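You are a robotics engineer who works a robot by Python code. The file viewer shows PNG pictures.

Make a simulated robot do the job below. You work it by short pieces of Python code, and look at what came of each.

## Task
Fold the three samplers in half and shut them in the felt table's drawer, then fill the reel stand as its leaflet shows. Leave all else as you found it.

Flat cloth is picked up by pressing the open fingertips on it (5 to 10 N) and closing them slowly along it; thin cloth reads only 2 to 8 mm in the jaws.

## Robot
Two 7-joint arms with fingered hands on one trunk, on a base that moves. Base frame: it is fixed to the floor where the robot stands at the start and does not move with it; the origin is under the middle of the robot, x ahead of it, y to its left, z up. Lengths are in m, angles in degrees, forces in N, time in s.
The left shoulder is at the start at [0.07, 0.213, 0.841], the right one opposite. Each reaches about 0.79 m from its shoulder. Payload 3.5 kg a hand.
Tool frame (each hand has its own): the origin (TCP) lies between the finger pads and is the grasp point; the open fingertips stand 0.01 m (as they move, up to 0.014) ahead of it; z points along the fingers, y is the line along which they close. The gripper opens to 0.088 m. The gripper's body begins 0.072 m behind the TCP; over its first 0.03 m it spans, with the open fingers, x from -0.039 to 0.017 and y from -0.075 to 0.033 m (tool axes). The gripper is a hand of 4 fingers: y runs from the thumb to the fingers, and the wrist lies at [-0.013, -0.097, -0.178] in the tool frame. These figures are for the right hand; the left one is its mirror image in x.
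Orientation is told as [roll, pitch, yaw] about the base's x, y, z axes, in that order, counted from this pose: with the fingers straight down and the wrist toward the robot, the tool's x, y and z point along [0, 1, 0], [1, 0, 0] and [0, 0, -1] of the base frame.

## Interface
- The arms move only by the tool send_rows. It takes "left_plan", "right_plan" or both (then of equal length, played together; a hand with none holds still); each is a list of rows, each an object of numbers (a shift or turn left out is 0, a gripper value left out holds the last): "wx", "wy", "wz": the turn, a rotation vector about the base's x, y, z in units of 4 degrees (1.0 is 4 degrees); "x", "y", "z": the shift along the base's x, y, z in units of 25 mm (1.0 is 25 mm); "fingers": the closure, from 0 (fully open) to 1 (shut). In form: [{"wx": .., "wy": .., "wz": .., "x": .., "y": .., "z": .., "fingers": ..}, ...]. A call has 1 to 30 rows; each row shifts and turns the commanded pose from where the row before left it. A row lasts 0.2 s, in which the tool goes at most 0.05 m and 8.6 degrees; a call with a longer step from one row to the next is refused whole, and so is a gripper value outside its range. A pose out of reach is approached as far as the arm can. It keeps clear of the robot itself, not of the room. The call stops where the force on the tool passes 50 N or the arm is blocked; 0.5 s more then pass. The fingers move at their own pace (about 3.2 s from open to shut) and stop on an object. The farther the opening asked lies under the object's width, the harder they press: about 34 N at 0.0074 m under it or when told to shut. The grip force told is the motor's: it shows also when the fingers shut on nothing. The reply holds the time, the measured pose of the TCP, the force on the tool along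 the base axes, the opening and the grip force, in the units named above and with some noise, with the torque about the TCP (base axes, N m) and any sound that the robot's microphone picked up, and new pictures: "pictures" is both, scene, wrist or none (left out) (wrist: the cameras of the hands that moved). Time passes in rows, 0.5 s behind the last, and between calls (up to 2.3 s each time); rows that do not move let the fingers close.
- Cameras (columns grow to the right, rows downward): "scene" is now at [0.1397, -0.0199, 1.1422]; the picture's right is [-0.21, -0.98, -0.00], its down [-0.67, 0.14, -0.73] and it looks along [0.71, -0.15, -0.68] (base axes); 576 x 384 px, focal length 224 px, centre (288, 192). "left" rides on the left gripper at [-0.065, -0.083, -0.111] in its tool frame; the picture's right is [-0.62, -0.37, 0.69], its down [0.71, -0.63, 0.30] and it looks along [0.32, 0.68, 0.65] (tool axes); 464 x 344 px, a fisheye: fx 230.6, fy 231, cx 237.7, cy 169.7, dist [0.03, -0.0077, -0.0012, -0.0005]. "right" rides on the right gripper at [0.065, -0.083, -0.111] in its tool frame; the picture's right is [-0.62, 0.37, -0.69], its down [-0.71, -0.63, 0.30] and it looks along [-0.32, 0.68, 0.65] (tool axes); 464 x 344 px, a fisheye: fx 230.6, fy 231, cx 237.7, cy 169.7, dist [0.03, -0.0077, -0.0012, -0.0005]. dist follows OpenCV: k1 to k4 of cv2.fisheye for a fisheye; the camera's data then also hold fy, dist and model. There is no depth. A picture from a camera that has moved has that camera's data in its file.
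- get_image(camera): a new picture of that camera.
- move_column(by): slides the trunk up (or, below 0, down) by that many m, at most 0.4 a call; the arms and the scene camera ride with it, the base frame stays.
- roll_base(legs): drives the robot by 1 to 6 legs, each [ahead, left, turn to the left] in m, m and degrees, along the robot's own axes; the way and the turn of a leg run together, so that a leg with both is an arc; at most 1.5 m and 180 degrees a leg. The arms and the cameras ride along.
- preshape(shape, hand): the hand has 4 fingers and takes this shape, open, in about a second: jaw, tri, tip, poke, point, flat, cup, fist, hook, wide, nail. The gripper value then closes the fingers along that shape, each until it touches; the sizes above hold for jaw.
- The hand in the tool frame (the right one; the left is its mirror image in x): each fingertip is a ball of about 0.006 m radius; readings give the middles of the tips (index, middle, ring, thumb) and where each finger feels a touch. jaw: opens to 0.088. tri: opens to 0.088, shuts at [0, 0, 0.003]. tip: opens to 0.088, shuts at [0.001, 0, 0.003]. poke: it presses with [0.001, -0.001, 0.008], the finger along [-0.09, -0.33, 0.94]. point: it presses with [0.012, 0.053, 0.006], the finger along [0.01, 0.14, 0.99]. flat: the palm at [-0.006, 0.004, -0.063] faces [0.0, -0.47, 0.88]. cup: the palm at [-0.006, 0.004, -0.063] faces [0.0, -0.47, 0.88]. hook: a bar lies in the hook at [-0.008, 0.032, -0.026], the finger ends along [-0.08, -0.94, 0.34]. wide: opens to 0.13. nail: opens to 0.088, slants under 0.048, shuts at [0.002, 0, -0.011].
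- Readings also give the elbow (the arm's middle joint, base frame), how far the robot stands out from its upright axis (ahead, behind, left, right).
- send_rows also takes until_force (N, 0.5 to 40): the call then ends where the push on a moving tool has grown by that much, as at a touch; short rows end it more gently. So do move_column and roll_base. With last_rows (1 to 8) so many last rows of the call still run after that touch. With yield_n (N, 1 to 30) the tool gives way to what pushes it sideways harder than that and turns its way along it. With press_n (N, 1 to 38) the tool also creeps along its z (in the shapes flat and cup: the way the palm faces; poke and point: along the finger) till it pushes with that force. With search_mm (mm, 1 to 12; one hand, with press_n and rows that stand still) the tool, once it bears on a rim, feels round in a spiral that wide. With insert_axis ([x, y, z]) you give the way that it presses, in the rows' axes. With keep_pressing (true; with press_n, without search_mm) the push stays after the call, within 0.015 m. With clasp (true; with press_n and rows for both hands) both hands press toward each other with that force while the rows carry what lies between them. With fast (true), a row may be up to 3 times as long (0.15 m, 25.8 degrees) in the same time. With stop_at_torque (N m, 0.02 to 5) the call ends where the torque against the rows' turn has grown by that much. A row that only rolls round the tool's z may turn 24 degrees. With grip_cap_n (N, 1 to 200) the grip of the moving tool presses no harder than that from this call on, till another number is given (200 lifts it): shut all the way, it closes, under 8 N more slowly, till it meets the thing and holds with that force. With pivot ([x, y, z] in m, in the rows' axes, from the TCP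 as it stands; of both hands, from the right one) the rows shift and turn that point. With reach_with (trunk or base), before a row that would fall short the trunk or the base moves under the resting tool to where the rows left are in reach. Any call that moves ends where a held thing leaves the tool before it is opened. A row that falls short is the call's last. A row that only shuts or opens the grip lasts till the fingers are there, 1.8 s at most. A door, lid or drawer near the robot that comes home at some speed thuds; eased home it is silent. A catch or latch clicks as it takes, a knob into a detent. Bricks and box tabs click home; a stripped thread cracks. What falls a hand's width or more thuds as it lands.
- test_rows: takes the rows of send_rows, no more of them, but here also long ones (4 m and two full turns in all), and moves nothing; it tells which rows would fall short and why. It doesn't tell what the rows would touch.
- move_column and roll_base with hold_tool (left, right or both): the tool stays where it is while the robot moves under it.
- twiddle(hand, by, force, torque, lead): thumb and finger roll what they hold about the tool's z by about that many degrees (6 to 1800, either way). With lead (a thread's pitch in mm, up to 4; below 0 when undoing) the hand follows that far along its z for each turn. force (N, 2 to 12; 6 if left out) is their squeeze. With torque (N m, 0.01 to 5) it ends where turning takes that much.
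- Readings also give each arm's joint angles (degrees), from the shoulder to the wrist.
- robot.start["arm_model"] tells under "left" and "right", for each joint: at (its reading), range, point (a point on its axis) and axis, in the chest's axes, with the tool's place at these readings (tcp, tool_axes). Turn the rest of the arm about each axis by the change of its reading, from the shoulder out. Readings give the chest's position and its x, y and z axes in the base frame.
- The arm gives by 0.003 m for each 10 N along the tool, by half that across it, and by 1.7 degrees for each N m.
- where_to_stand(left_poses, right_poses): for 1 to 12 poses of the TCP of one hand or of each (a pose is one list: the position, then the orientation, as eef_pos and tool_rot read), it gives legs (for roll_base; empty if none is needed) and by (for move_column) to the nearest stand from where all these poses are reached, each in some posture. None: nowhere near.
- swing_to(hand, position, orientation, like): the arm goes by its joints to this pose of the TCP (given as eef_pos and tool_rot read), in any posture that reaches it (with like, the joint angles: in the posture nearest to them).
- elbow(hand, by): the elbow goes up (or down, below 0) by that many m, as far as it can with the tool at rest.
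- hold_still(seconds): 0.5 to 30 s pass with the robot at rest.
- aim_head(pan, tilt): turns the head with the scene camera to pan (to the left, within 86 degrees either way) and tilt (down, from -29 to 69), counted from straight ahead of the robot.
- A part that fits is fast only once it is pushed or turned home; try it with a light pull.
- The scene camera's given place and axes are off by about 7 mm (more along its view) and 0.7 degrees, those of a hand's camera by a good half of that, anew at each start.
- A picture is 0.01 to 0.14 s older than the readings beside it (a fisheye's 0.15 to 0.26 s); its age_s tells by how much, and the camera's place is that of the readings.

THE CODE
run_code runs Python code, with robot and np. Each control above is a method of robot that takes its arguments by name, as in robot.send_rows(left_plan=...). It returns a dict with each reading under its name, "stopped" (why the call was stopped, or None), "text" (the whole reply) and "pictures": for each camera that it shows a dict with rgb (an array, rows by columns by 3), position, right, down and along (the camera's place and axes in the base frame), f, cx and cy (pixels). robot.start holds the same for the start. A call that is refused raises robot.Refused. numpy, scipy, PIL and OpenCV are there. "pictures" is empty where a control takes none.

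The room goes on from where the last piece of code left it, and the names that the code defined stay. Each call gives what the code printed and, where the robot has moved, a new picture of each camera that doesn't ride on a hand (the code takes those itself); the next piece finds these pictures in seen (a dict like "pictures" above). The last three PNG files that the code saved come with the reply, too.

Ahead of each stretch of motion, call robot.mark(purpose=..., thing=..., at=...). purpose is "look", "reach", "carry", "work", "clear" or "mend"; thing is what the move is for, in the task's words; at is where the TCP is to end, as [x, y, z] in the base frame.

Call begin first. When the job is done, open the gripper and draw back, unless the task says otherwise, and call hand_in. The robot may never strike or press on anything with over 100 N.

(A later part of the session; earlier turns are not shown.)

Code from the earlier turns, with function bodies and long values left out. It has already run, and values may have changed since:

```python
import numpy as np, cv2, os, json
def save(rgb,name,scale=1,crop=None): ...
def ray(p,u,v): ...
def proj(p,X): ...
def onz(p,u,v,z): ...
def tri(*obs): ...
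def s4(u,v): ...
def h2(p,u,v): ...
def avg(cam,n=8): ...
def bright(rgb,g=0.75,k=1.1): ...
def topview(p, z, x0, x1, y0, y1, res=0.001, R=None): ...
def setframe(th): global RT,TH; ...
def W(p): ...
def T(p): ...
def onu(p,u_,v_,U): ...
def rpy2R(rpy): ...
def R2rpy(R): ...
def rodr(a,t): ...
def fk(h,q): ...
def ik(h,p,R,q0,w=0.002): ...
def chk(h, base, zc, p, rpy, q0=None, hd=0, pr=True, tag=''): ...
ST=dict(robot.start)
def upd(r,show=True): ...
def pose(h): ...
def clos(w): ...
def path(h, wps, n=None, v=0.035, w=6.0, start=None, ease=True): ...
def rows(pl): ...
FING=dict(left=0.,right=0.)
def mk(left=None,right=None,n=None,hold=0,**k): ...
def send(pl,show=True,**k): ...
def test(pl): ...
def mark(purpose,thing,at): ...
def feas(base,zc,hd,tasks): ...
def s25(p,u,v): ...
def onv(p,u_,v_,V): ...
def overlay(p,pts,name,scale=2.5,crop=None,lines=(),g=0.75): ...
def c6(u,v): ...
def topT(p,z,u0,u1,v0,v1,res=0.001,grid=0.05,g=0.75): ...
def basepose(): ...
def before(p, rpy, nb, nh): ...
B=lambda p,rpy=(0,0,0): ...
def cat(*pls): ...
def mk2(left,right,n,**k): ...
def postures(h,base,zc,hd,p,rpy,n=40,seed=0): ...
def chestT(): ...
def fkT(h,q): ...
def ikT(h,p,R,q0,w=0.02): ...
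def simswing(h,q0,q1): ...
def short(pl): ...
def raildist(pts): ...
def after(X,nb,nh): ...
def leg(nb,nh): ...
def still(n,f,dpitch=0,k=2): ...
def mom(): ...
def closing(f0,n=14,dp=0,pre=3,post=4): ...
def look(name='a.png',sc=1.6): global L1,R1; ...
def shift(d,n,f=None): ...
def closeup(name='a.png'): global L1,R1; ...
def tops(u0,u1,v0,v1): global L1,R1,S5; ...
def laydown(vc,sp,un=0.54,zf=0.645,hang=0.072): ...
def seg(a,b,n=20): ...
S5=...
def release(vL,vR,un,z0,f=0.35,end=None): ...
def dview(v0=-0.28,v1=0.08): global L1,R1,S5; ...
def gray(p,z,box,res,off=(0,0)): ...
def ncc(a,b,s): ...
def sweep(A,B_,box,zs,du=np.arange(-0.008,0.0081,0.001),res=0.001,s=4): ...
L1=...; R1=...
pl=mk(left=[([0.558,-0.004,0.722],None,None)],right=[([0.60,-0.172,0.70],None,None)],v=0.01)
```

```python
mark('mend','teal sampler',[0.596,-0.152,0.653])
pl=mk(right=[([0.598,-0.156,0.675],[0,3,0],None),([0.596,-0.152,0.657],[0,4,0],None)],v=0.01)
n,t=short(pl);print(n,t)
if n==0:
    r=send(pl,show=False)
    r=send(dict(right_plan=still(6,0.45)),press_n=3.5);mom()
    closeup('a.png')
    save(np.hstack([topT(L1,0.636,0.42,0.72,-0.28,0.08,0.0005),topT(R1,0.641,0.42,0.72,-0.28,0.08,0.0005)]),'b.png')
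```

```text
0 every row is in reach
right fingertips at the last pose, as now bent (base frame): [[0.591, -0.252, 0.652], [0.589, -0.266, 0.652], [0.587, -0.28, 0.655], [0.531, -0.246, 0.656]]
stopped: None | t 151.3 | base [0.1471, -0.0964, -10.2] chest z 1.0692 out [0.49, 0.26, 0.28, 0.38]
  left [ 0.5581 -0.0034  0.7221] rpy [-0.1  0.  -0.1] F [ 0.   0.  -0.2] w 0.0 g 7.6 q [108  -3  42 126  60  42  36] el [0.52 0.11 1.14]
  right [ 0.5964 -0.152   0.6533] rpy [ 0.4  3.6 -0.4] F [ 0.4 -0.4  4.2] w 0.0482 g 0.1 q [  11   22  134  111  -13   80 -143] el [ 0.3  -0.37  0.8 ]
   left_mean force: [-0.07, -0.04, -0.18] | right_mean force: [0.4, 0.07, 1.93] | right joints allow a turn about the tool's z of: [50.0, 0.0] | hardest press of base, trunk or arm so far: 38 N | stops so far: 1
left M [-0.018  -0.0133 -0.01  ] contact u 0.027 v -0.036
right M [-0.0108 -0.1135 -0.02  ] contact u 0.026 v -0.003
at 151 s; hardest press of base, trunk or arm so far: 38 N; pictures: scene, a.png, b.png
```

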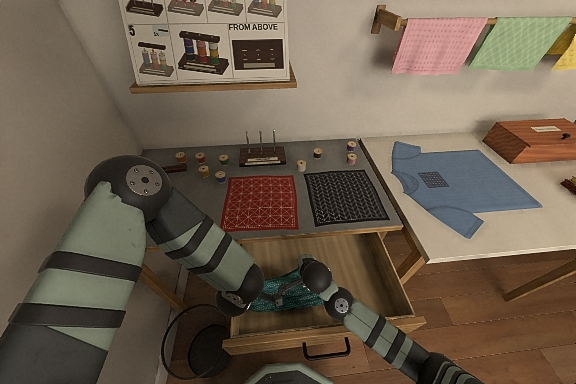

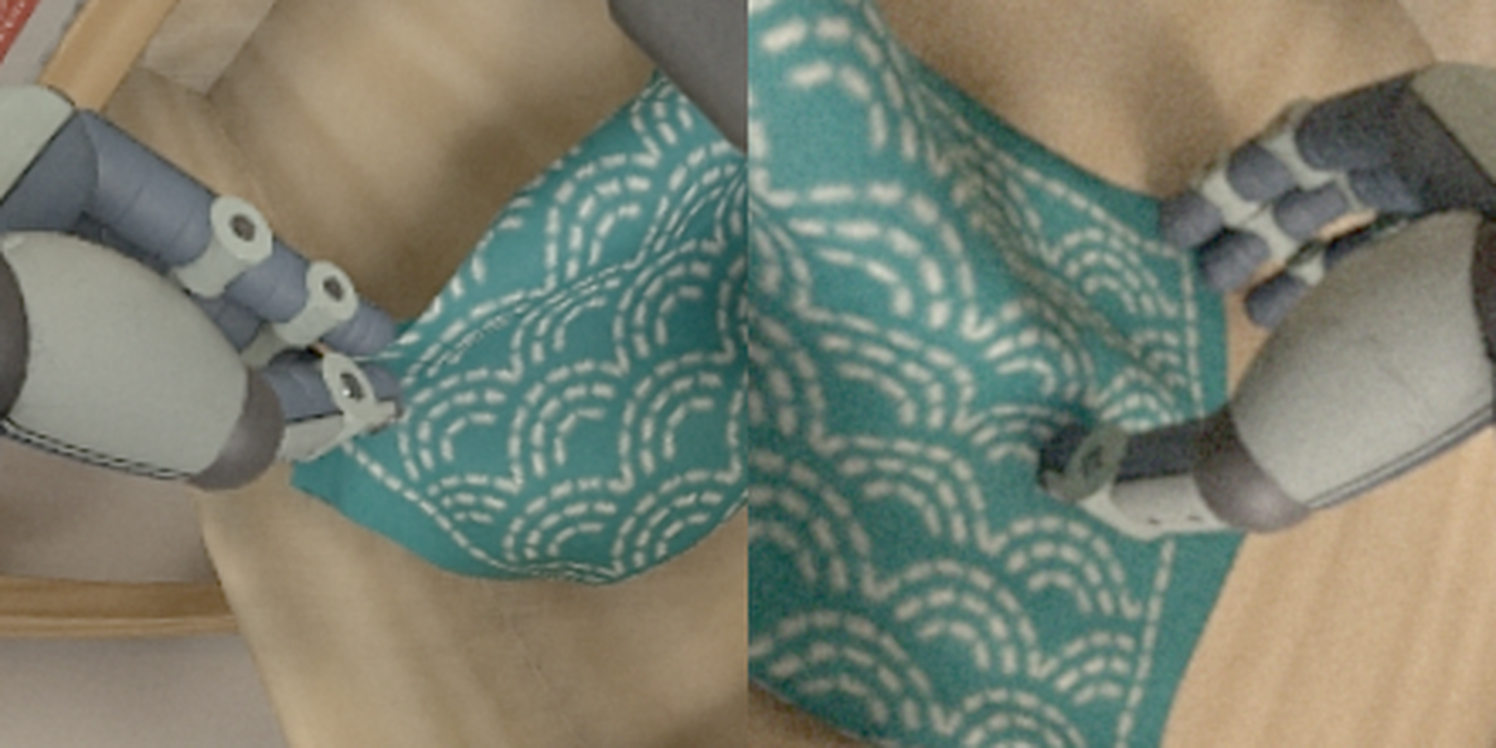

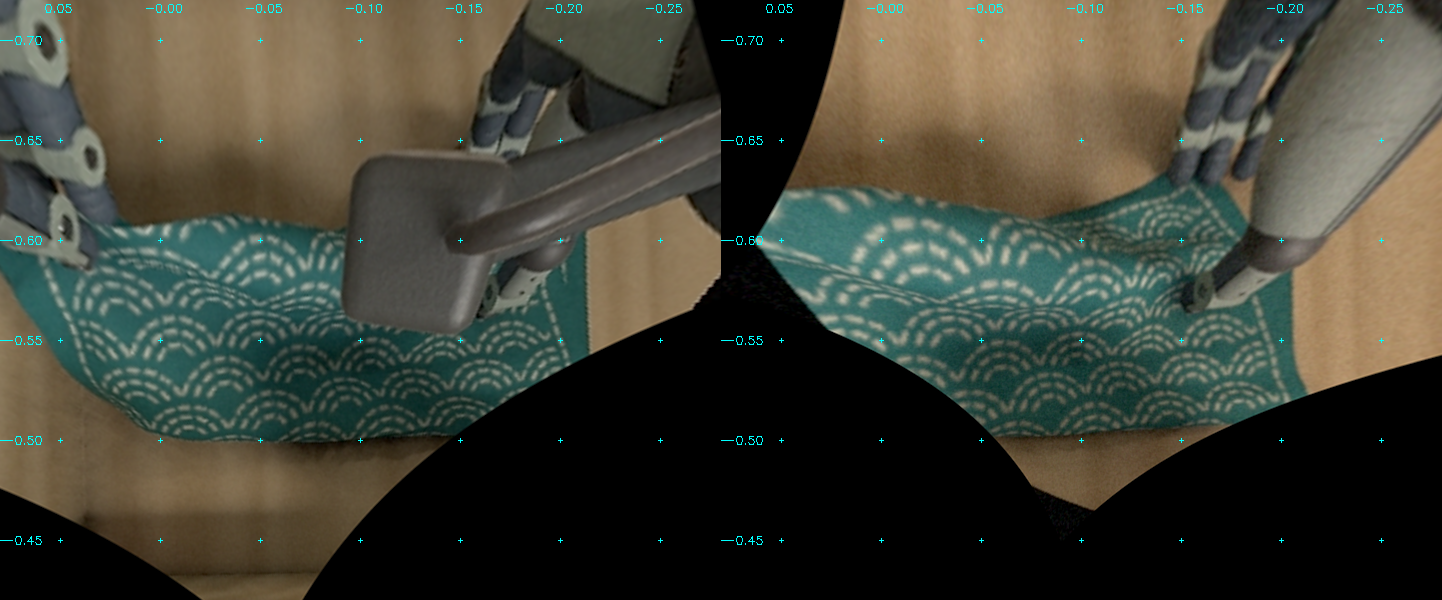

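```python
r=send(dict(right_plan=still(15,1.0)),press_n=3.5,grip_cap_n=7.5);mom();print(ST['right_fingertips'])
closeup('a.png')
r=send(dict(right_plan=shift([0,0,0.004],2,1.0)+still(2,1.0)+shift([-0.012,-0.008,0.022],5,1.0)));print(ST['right_fingertips'])
closeup('c.png');save(np.hstack([bright(L1['rgb']),bright(R1['rgb'])]),'b.png',1.6)
```

```text
stopped: None | t 156.9 | base [0.1471, -0.0964, -10.2] chest z 1.0691 out [0.47, 0.26, 0.28, 0.37]
  left [ 0.5582 -0.0034  0.7222] rpy [-0.1  0.  -0.1] F [ 0.  -0.2 -0.1] w 0.0 g 7.2 q [108  -3  42 126  60  42  36] el [0.52 0.11 1.14]
  right [ 0.5953 -0.1524  0.6527] rpy [ 0.4  3.9 -0.3] F [1.2 0.7 2.2] w 0.0 g 7.3 q [  11   21  134  111  -13   80 -143] el [ 0.3  -0.37  0.8 ]
   left_mean force: [-0.04, -0.14, -0.2] | right_mean force: [0.29, 0.22, 3.52] | right joints allow a turn about the tool's z of: [50.0, 0.0] | hardest press of base, trunk or arm so far: 38 N | stops so far: 1
left M [ 0.0034 -0.0197  0.    ] contact u 0.039 v 0.007
right M [-0.0432  0.0737  0.    ] contact u -0.038 v -0.020
[[0.0056, 0.0047, 0.0041], [-0.0096, 0.0019, 0.0043], [-0.0235, -0.0005, 0.0013], [0.0014, -0.0047, 0.0042]]
stopped: None | t 159.2 | base [0.1471, -0.0964, -10.2] chest z 1.0691 out [0.46, 0.26, 0.28, 0.38]
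  left [ 0.5582 -0.0035  0.7222] rpy [-0.1  0.  -0.1] F [-0.1 -0.1 -0.1] w 0.0 g 7.6 q [108  -3  42 126  60  42  36] el [0.52 0.11 1.14]
  right [ 0.5842 -0.1604  0.6774] rpy [ 0.3  3.9 -0.3] F [ 0.2  0.  -0.4] w 0.0 g 7.3 q [  10   23  136  118  -12   85 -143] el [ 0.3  -0.38  0.8 ]
   right joints allow a turn about the tool's z of: [40.0, 0.0] | hardest press of base, trunk or arm so far: 38 N | stops so far: 1
[[0.0056, 0.0047, 0.0041], [-0.0096, 0.0019, 0.0043], [-0.0235, -0.0005, 0.0013], [0.0014, -0.0047, 0.0042]]
at 159 s; hardest press of base, trunk or arm so far: 38 N; pictures: scene, a.png, c.png, b.png
```

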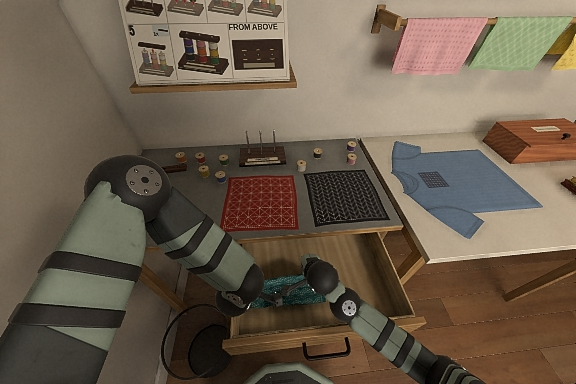

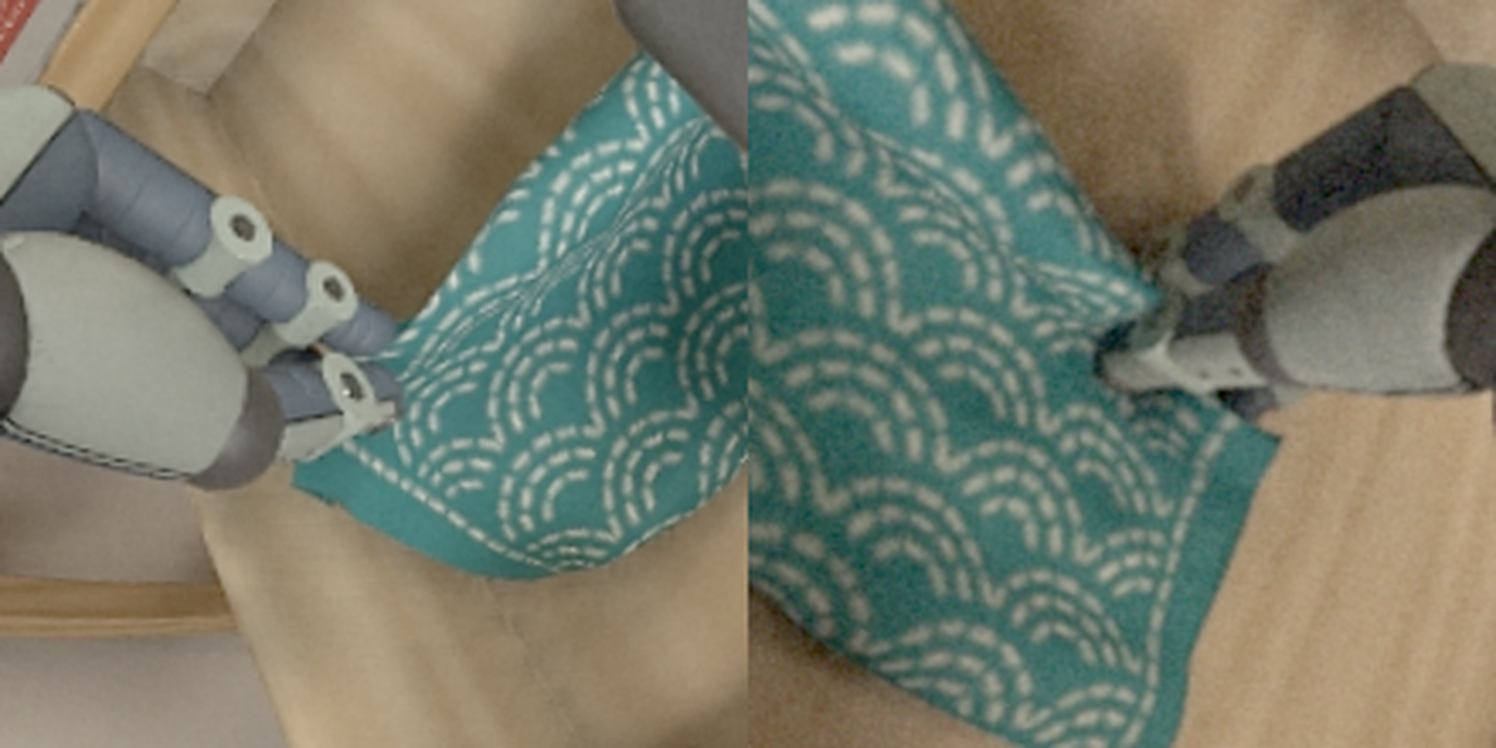

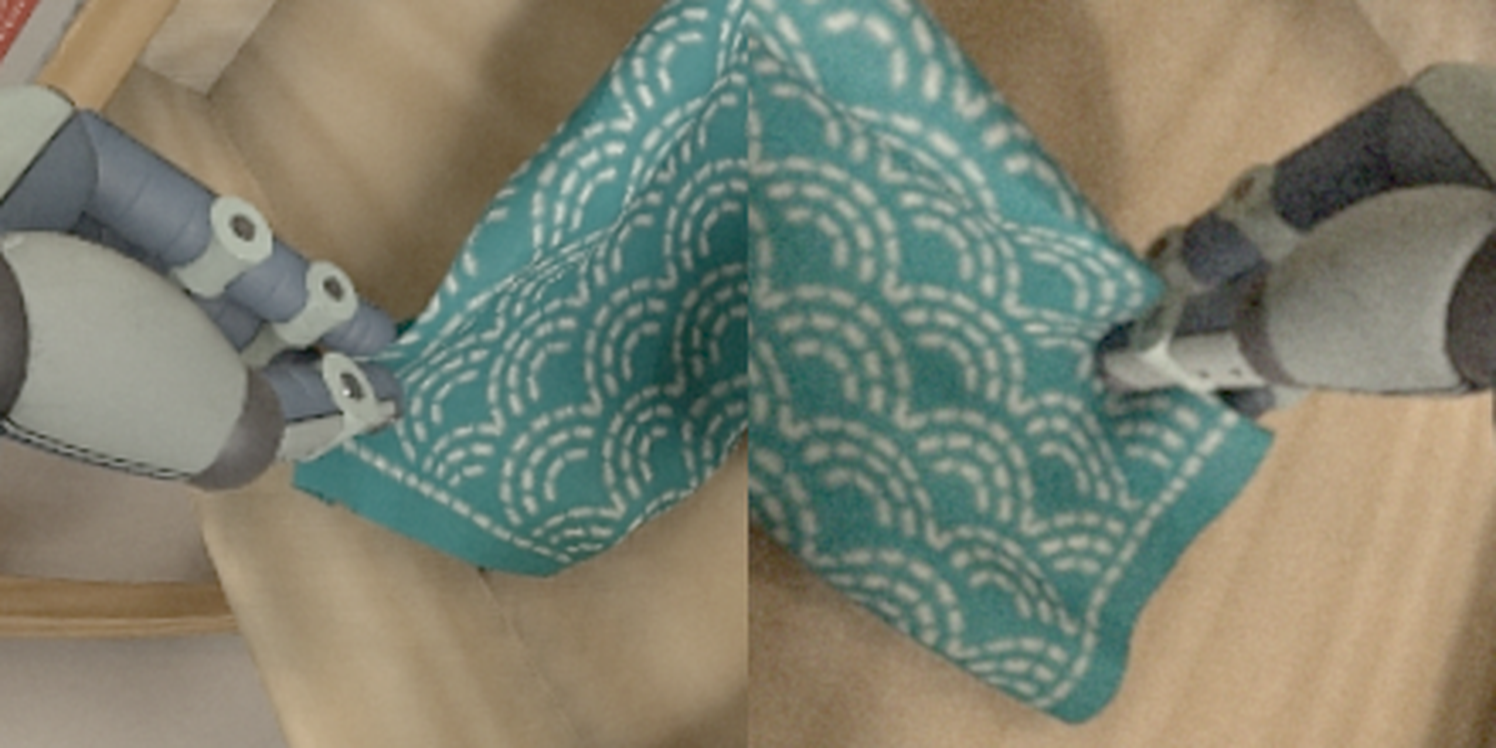

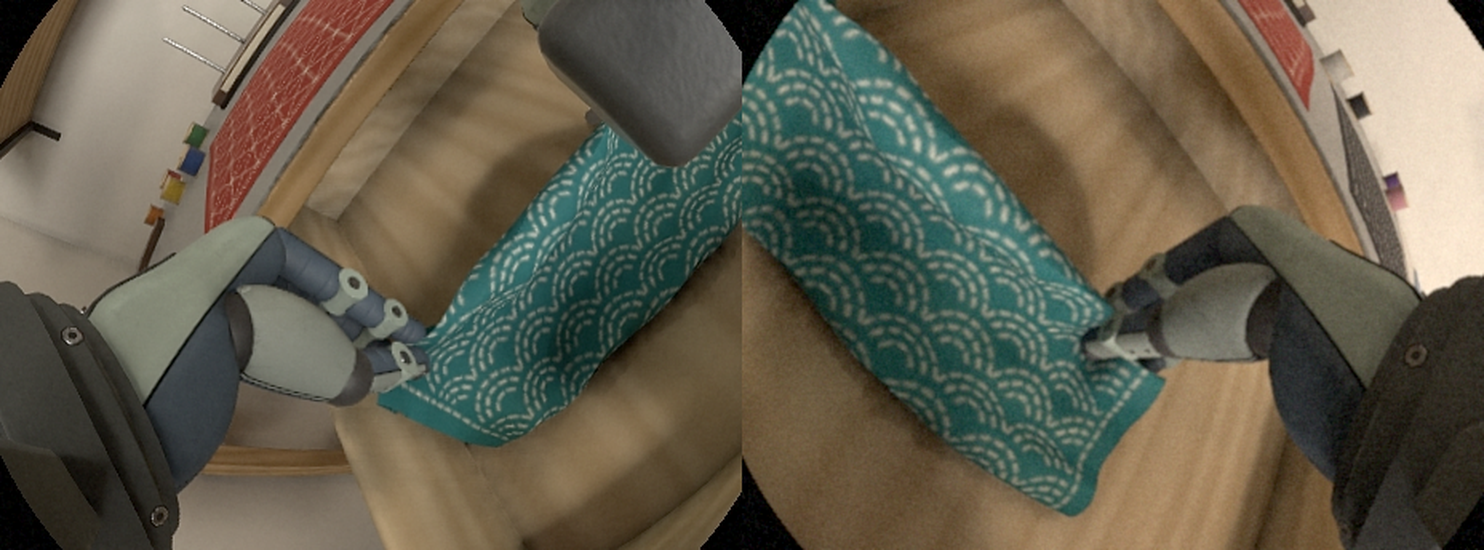

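```python
FING.update(left=1.0,right=1.0)
mark('mend','teal sampler',[0.55,-0.18,0.765])
pl=mk(left=[([0.558,-0.005,0.715],None,None),([0.553,-0.006,0.73],None,None),([0.55,-0.006,0.76],None,None)],right=[([0.573,-0.177,0.695],[0,2,0],None),([0.556,-0.18,0.73],[0,0,0],None),([0.55,-0.18,0.765],None,None)],v=0.012)
n,t=short(pl);print(n,t)
if n==0:
    r=send(pl);dview();save(bright(S5['rgb'],0.6),'c.png',10,(230,240,350,330))
```

```text
0 every row is in reach
left fingertips at the last pose, as now bent (base frame): [[0.539, -0.108, 0.758], [0.542, -0.092, 0.757], [0.543, -0.078, 0.76], [0.53, -0.099, 0.757]]
right fingertips at the last pose, as now bent (base frame): [[0.517, -0.266, 0.762], [0.511, -0.28, 0.762], [0.506, -0.294, 0.765], [0.506, -0.269, 0.762]]
stopped: None | t 162.1 | base [0.1471, -0.0964, -10.2] chest z 1.0686 out [0.42, 0.26, 0.28, 0.44]
  left [ 0.5501 -0.007   0.7604] rpy [-0.1 -0.1 -0.2] F [-0.1 -1.3  0. ] w 0.0 g 7.4 q [115  -3  46 132  63  37  40] el [0.51 0.11 1.18]
  right [ 0.5497 -0.1799  0.7661] rpy [ 0.1 -0.2 -0.1] F [ 0.2  1.3 -0.5] w 0.0 g 7.6 q [  18   34  127  138  -21   99 -141] el [ 0.33 -0.43  0.83]
   left joints allow a turn about the tool's z of: [10.0, -200.0] | right joints allow a turn about the tool's z of: [20.0, 0.0] | hardest press of base, trunk or arm so far: 38 N | stops so far: 1
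at 162 s; hardest press of base, trunk or arm so far: 38 N; pictures: scene, a.png, b.png, c.png
```

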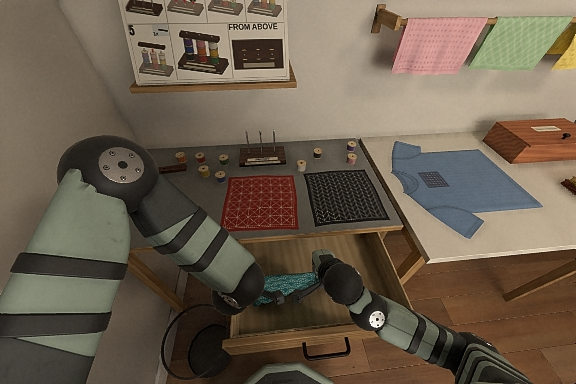

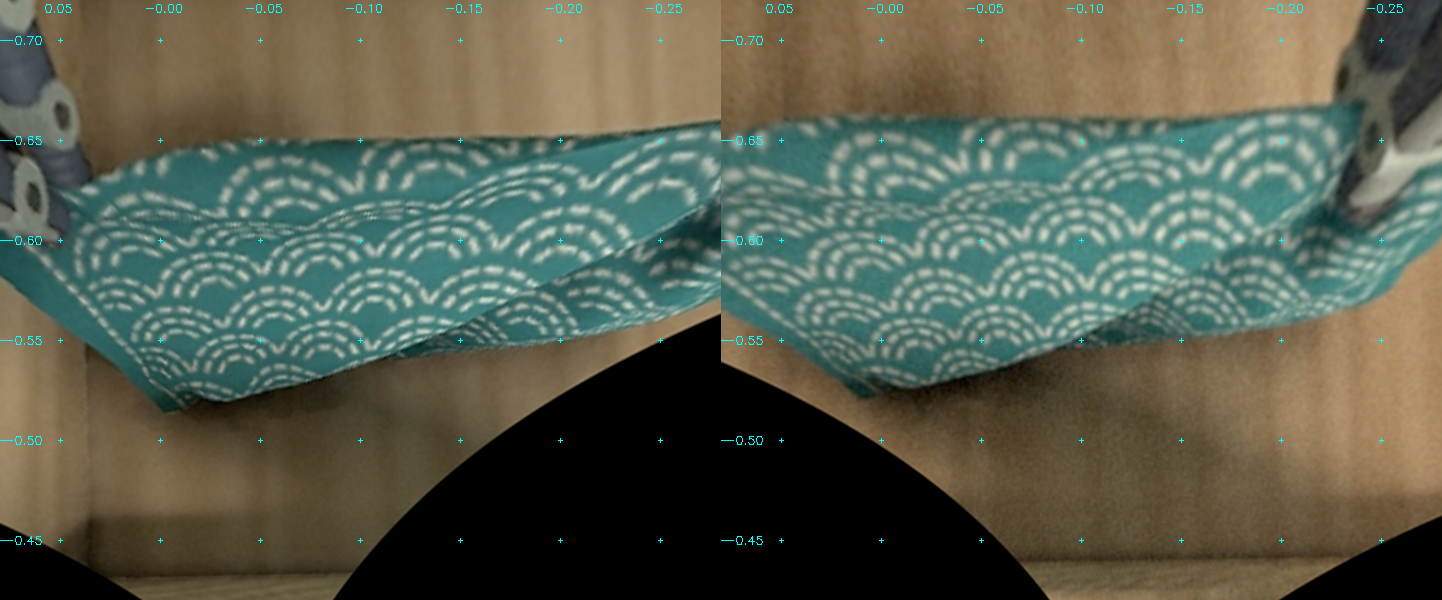

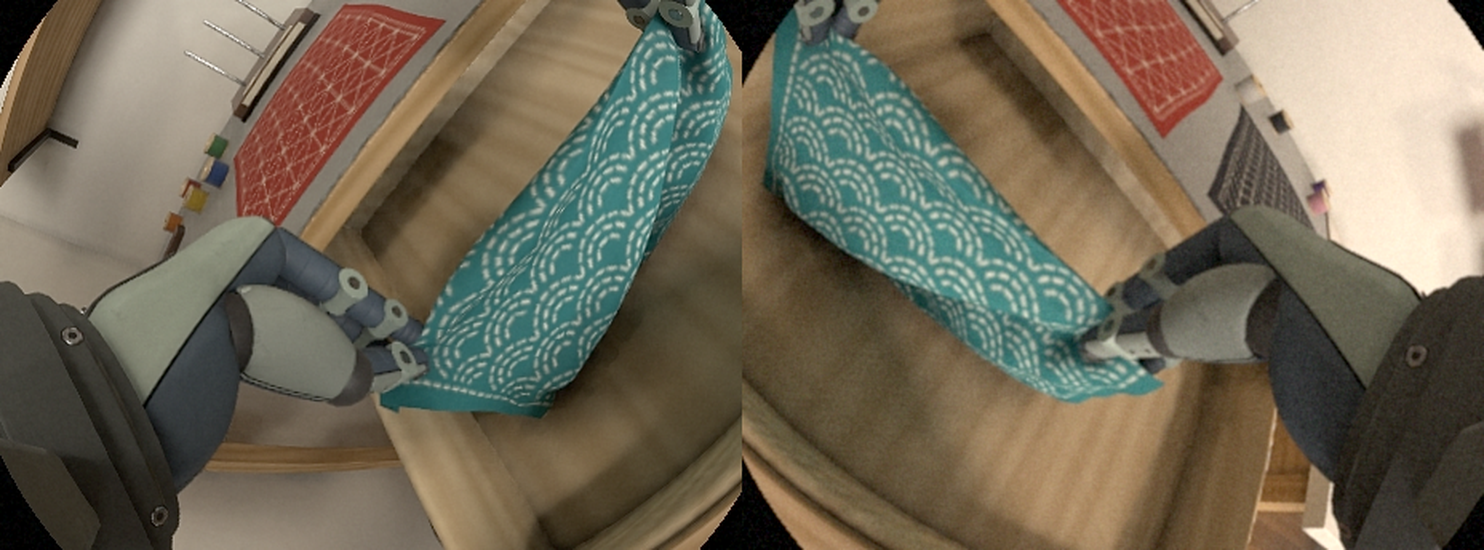

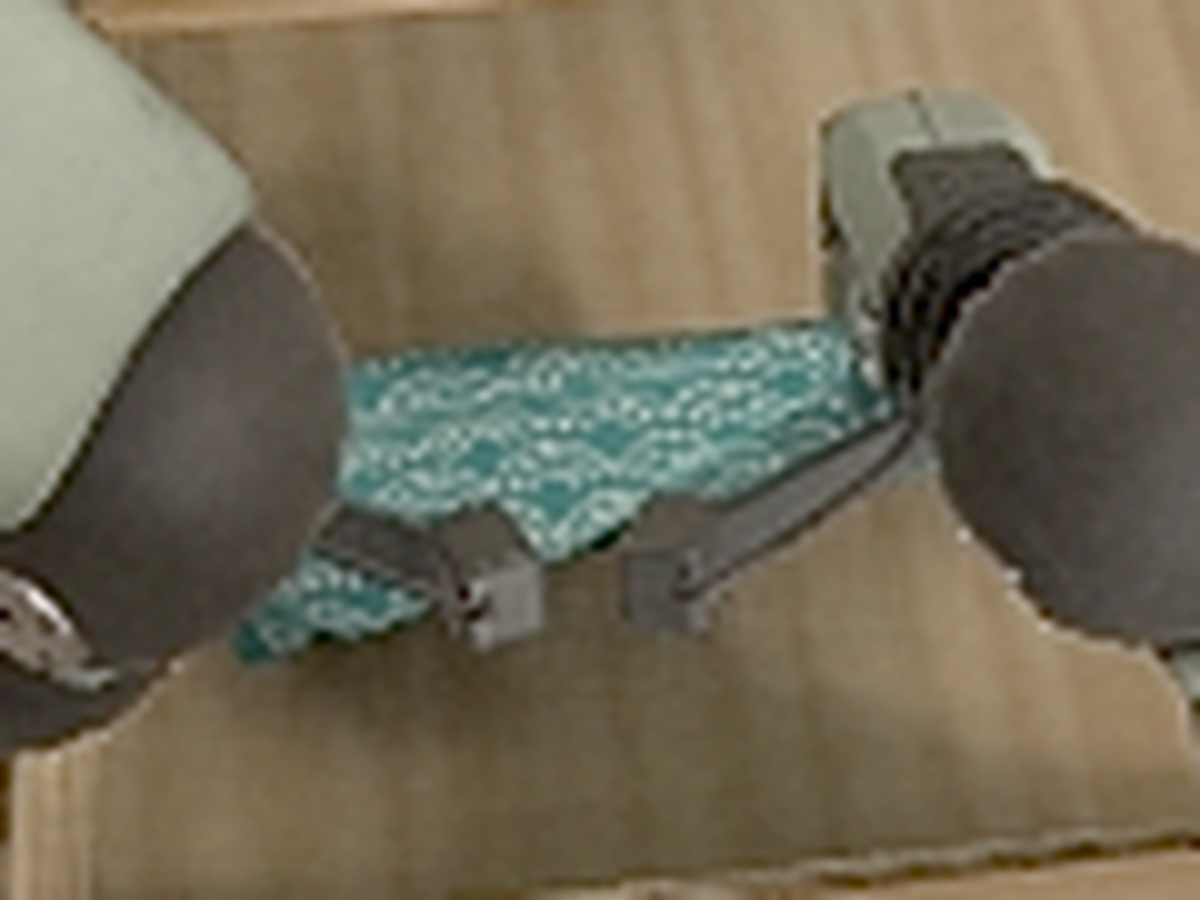

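```python
mark('mend','teal sampler',[0.578,-0.175,0.658])
pl=mk(left=[([0.52,-0.009,0.727],None,None),([0.53,-0.009,0.705],None,None),([0.545,-0.009,0.685],None,None)],right=[([0.513,-0.178,0.725],[0,0,0],None),([0.545,-0.177,0.683],None,None),([0.578,-0.174,0.657],[0,1,0],None)],v=0.012)
n,t=short(pl);print(n,t)
if n==0:
    r=send(pl,until_force=5)
    L1=avg('left',1);R1=avg('right',1);save(np.hstack([bright(L1['rgb']),bright(R1['rgb'])]),'d.png',1.6)
    r=send(dict(right_plan=[dict(x,fingers=0.42) for x in shift([0.024,0,0.0],5)+shift([0.004,0,0.022],4)]))
    L1=avg('left',1);R1=avg('right',1)
    save(np.hstack([topT(L1,0.636,0.42,0.72,-0.28,0.08,0.0005),topT(R1,0.641,0.42,0.72,-0.28,0.08,0.0005)]),'a.png')
    save(np.hstack([bright(L1['rgb']),bright(R1['rgb'])]),'b.png',1.6)
```

```text
0 every row is in reach
left fingertips at the last pose, as now bent (base frame): [[0.533, -0.109, 0.683], [0.535, -0.093, 0.682], [0.538, -0.079, 0.684], [0.525, -0.1, 0.681]]
right fingertips at the last pose, as now bent (base frame): [[0.546, -0.265, 0.652], [0.54, -0.279, 0.653], [0.535, -0.293, 0.656], [0.535, -0.268, 0.653]]
stopped: None | t 168.6 | base [0.1471, -0.0964, -10.2] chest z 1.0684 out [0.45, 0.26, 0.27, 0.42]
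  left [ 0.5449 -0.0087  0.6838] rpy [-0.  -0.4 -0.1] F [ 0.1 -0.4  0.1] w 0.0 g 8.0 q [102  -9  38 122  60  46  41] el [0.52 0.08 1.11]
  right [ 0.5776 -0.1738  0.6562] rpy [-0.2  1.3 -0.1] F [0.2 1.  0. ] w 0.0 g 7.3 q [  11   31  130  117   -8   79 -132] el [ 0.3  -0.41  0.81]
   left joints allow a turn about the tool's z of: [10.0, -200.0] | right joints allow a turn about the tool's z of: [50.0, 0.0] | hardest press of base, trunk or arm so far: 38 N | stops so far: 1
stopped: None | t 170.9 | base [0.1471, -0.0964, -10.2] chest z 1.0684 out [0.5, 0.26, 0.27, 0.39]
  left [ 0.5449 -0.0082  0.6842] rpy [-0.  -0.4 -0.1] F [-0.1  0.1  0. ] w 0.0 g 8.0 q [102  -9  38 122  60  46  41] el [0.52 0.08 1.11]
  right [ 0.6057 -0.1742  0.6786] rpy [-0.2  1.2 -0.1] F [-0.   0.2 -0.2] w 0.0511 g 0.0 q [  10   23  141  116   -2   81 -138] el [ 0.3  -0.38  0.8 ]
   right joints allow a turn about the tool's z of: [50.0, 0.0] | hardest press of base, trunk or arm so far: 38 N | stops so far: 1
at 171 s; hardest press of base, trunk or arm so far: 38 N; pictures: scene, d.png, a.png, b.png
```

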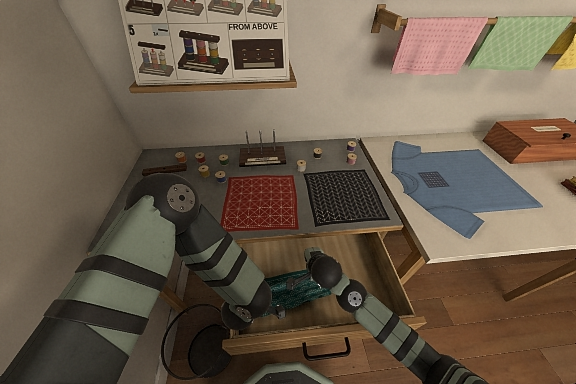

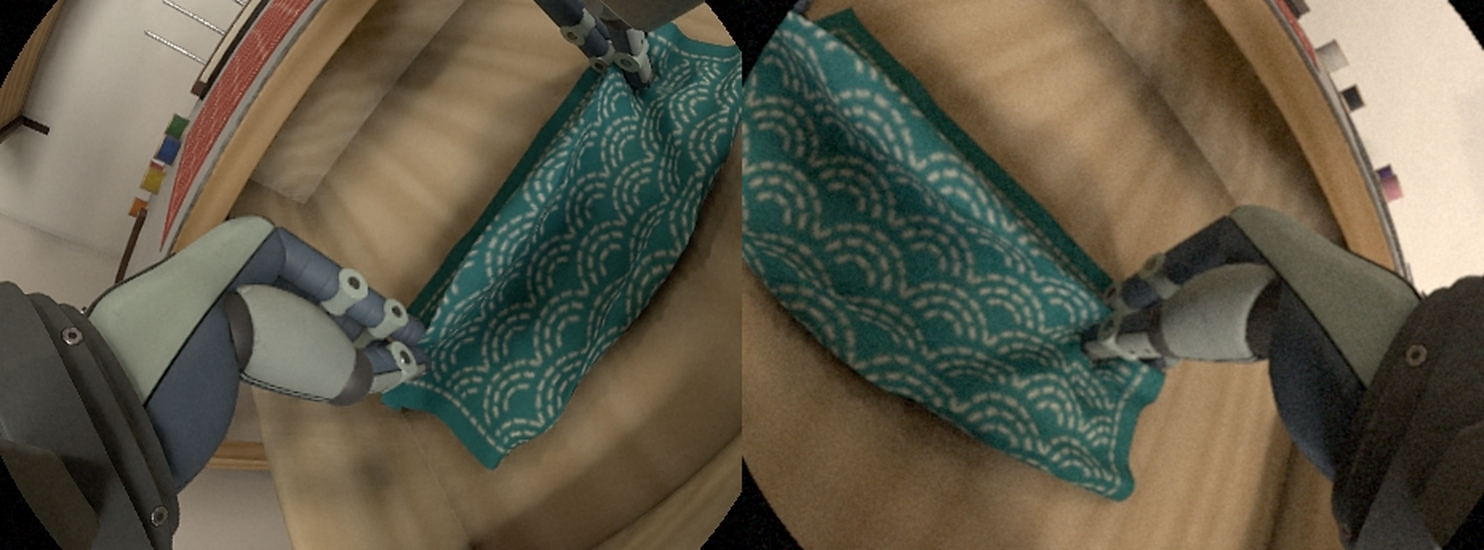

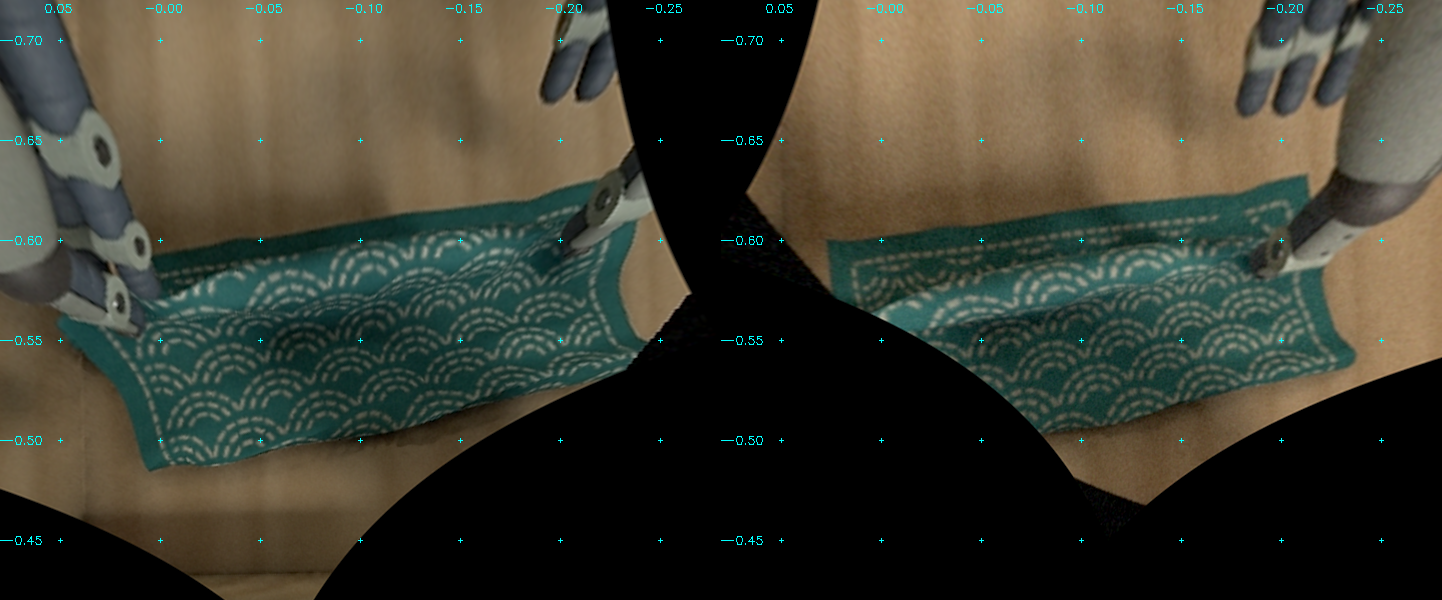

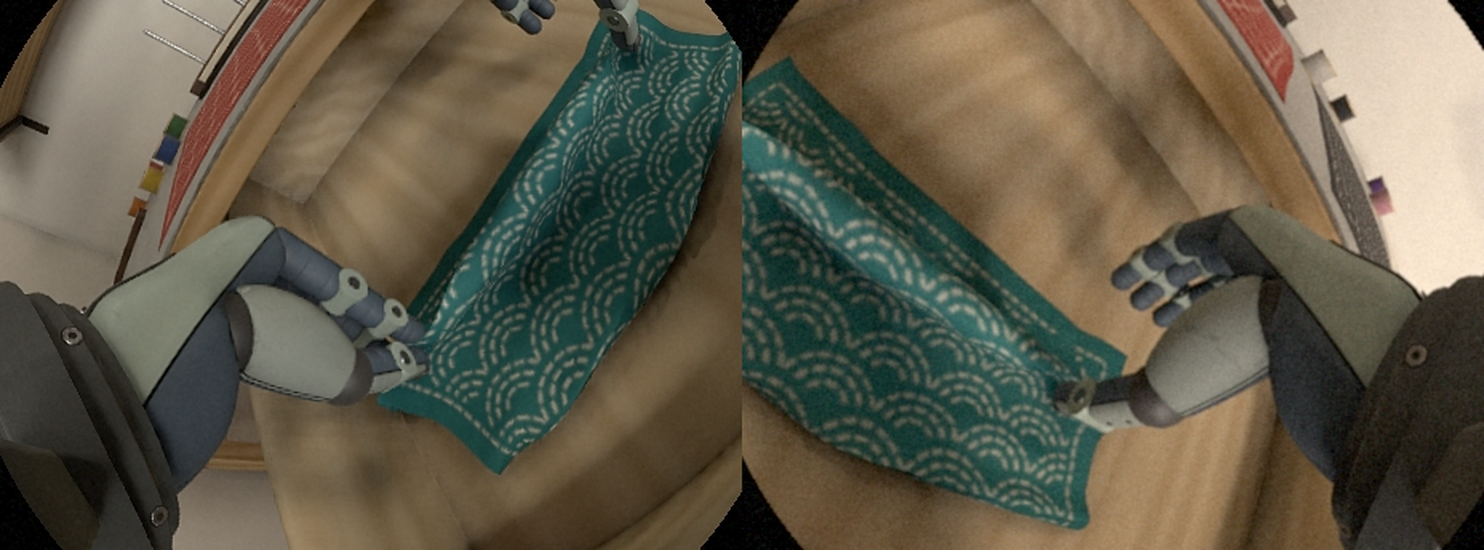

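```python
FING.update(left=1.0,right=0.42)
mark('mend','teal sampler',[0.556,-0.006,0.66])
r=send(mk(left=[([0.555,-0.005,0.658],None,None)],right=[([0.59,-0.185,0.72],None,None)],v=0.008),show=False)
mark('clear','teal sampler',[0.575,-0.006,0.74])
r=send(dict(left_plan=[dict(x,fingers=0.42) for x in shift([0.024,0,0.0],5)+shift([0.003,0,0.02],3)+shift([-0.01,0,0.06],4)]))
dview()
```

```text
stopped: None | t 176.1 | base [0.1471, -0.0964, -10.2] chest z 1.0688 out [0.48, 0.26, 0.27, 0.38]
  left [ 0.5717 -0.0053  0.7384] rpy [ 0.  -0.5 -0.2] F [-0.1  0.1  0. ] w 0.0502 g 0.0 q [114  -4  41 126  55  38  33] el [0.51 0.11 1.17]
  right [ 0.5902 -0.1852  0.7203] rpy [-0.2  1.2 -0.2] F [ 0.2  0.1 -0.1] w 0.0511 g 0.0 q [   6   21  148  125    0   89 -143] el [ 0.29 -0.38  0.79]
   left joints allow a turn about the tool's z of: [10.0, -200.0] | hardest press of base, trunk or arm so far: 38 N | stops so far: 1
at 176 s; hardest press of base, trunk or arm so far: 38 N; pictures: scene, a.png, b.png, c.png
```

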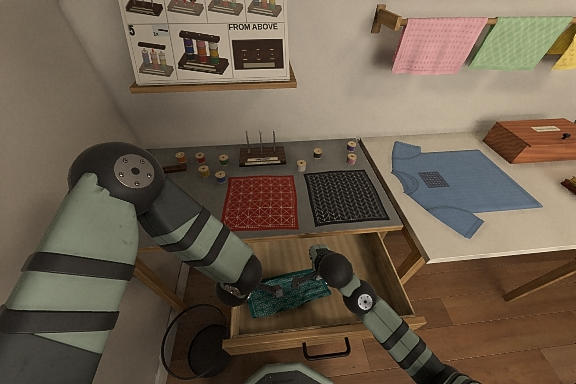

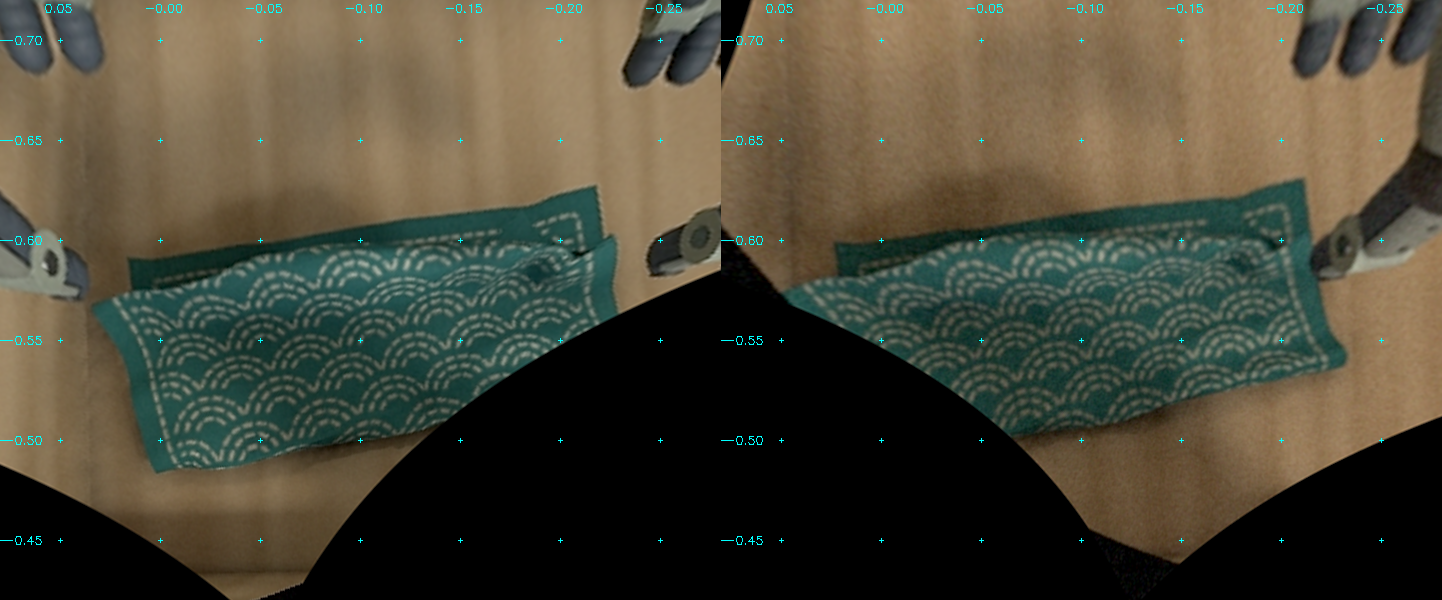

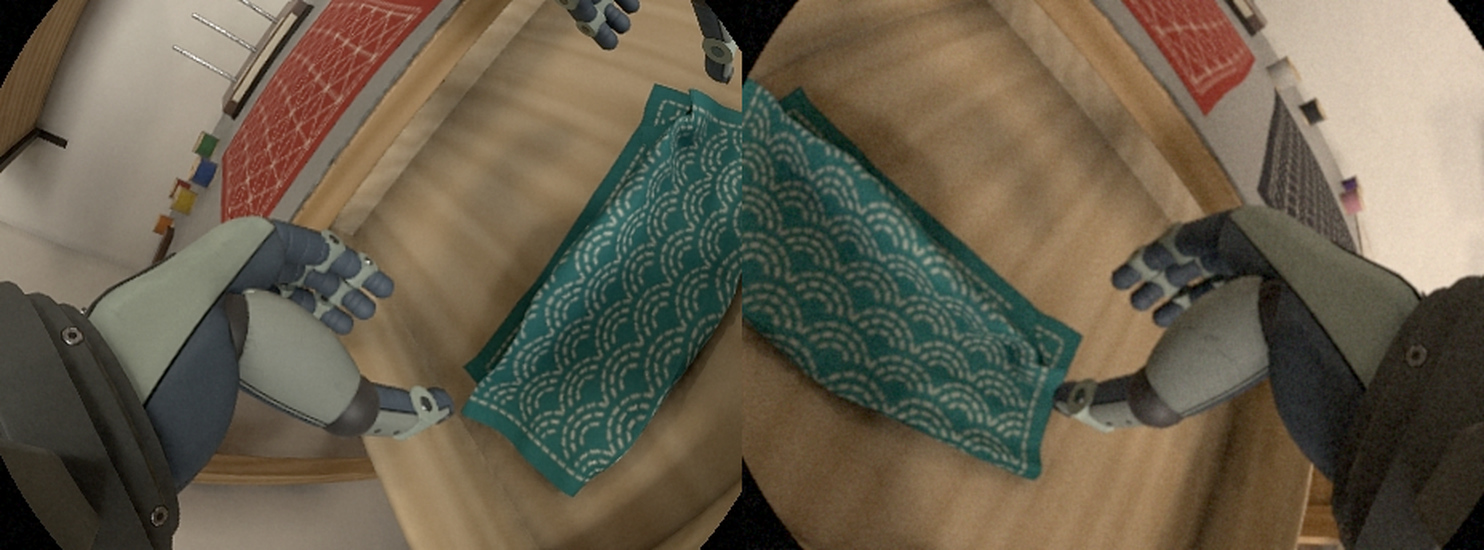

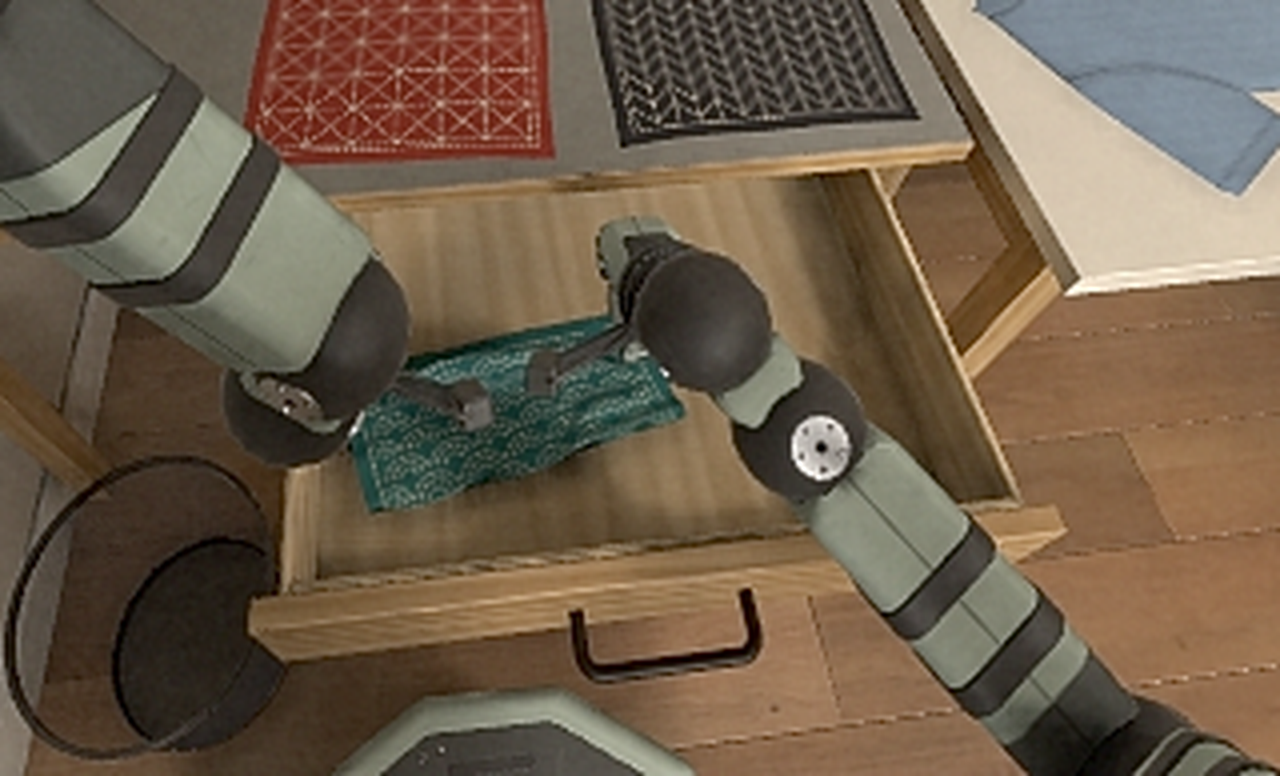

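```python
FING.update(left=0.42,right=0.42)
mark('mend','teal sampler',[0.60,-0.008,0.651])
pl=mk(left=[([0.56,-0.008,0.69],[0,6,0],None),([0.555,-0.008,0.654],[0,7,0],None)],v=0.016)
r=send(pl,show=False)
r=send(dict(left_plan=still(6,0.42)+shift([0.042,0,0],7,0.42)),press_n=3)
p,_=pose('left')
pl=mk(left=[(p+[-0.002,0,0.028],[0,4,0],None),([0.555,-0.018,0.70],[0,1,0],None)],right=[([0.555,-0.192,0.705],[0,1,0],None)],v=0.014)
n,t=short(pl);print(n,t[:200])
if n==0: r=send(pl)
dview()
```

```text
stopped: None | t 181.3 | base [0.1471, -0.0964, -10.2] chest z 1.0688 out [0.49, 0.26, 0.27, 0.38]
  left [ 0.5965 -0.0088  0.6509] rpy [ 0.   7.1 -0.1] F [-0.9  0.   3.3] w 0.051 g 0.0 q [101  -2  33 106  39  32  13] el [0.53 0.11 1.1 ]
  right [ 0.59   -0.1851  0.7205] rpy [-0.2  1.1 -0.2] F [ 0.3  0.2 -0.4] w 0.0511 g 0.0 q [   6   21  148  125    0   89 -143] el [ 0.29 -0.38  0.79]
   left joints allow a turn about the tool's z of: [240.0, -60.0] | hardest press of base, trunk or arm so far: 38 N | stops so far: 1
0 every row is in reach
left fingertips at the last pose, as now bent (base frame): [[0.575, -0.123, 0.695], [0.576, -0.109, 0.695], [0.579, -0.095, 0.698], [0.512, -0.107, 0.696]]
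right fingertips at t
stopped: None | t 183.3 | base [0.1471, -0.0964, -10.2] chest z 1.0694 out [0.45, 0.26, 0.27, 0.43]
  left [ 0.5547 -0.0184  0.6982] rpy [-0.1  1.1 -0.2] F [-0.2  0.1 -0.1] w 0.0511 g 0.0 q [106  -8  39 121  56  41  36] el [0.52 0.08 1.13]
  right [ 0.5555 -0.1925  0.7049] rpy [-0.2  1.1 -0.1] F [ 0.4  0.1 -0.2] w 0.0511 g 0.1 q [   6   32  137  130  -11   86 -139] el [ 0.28 -0.42  0.81]
   left joints allow a turn about the tool's z of: [10.0, -200.0] | right joints allow a turn about the tool's z of: [40.0, 0.0] | hardest press of base, trunk or arm so far: 38 N | stops so far: 1
at 183 s; hardest press of base, trunk or arm so far: 38 N; pictures: scene, a.png, b.png, c.png
```

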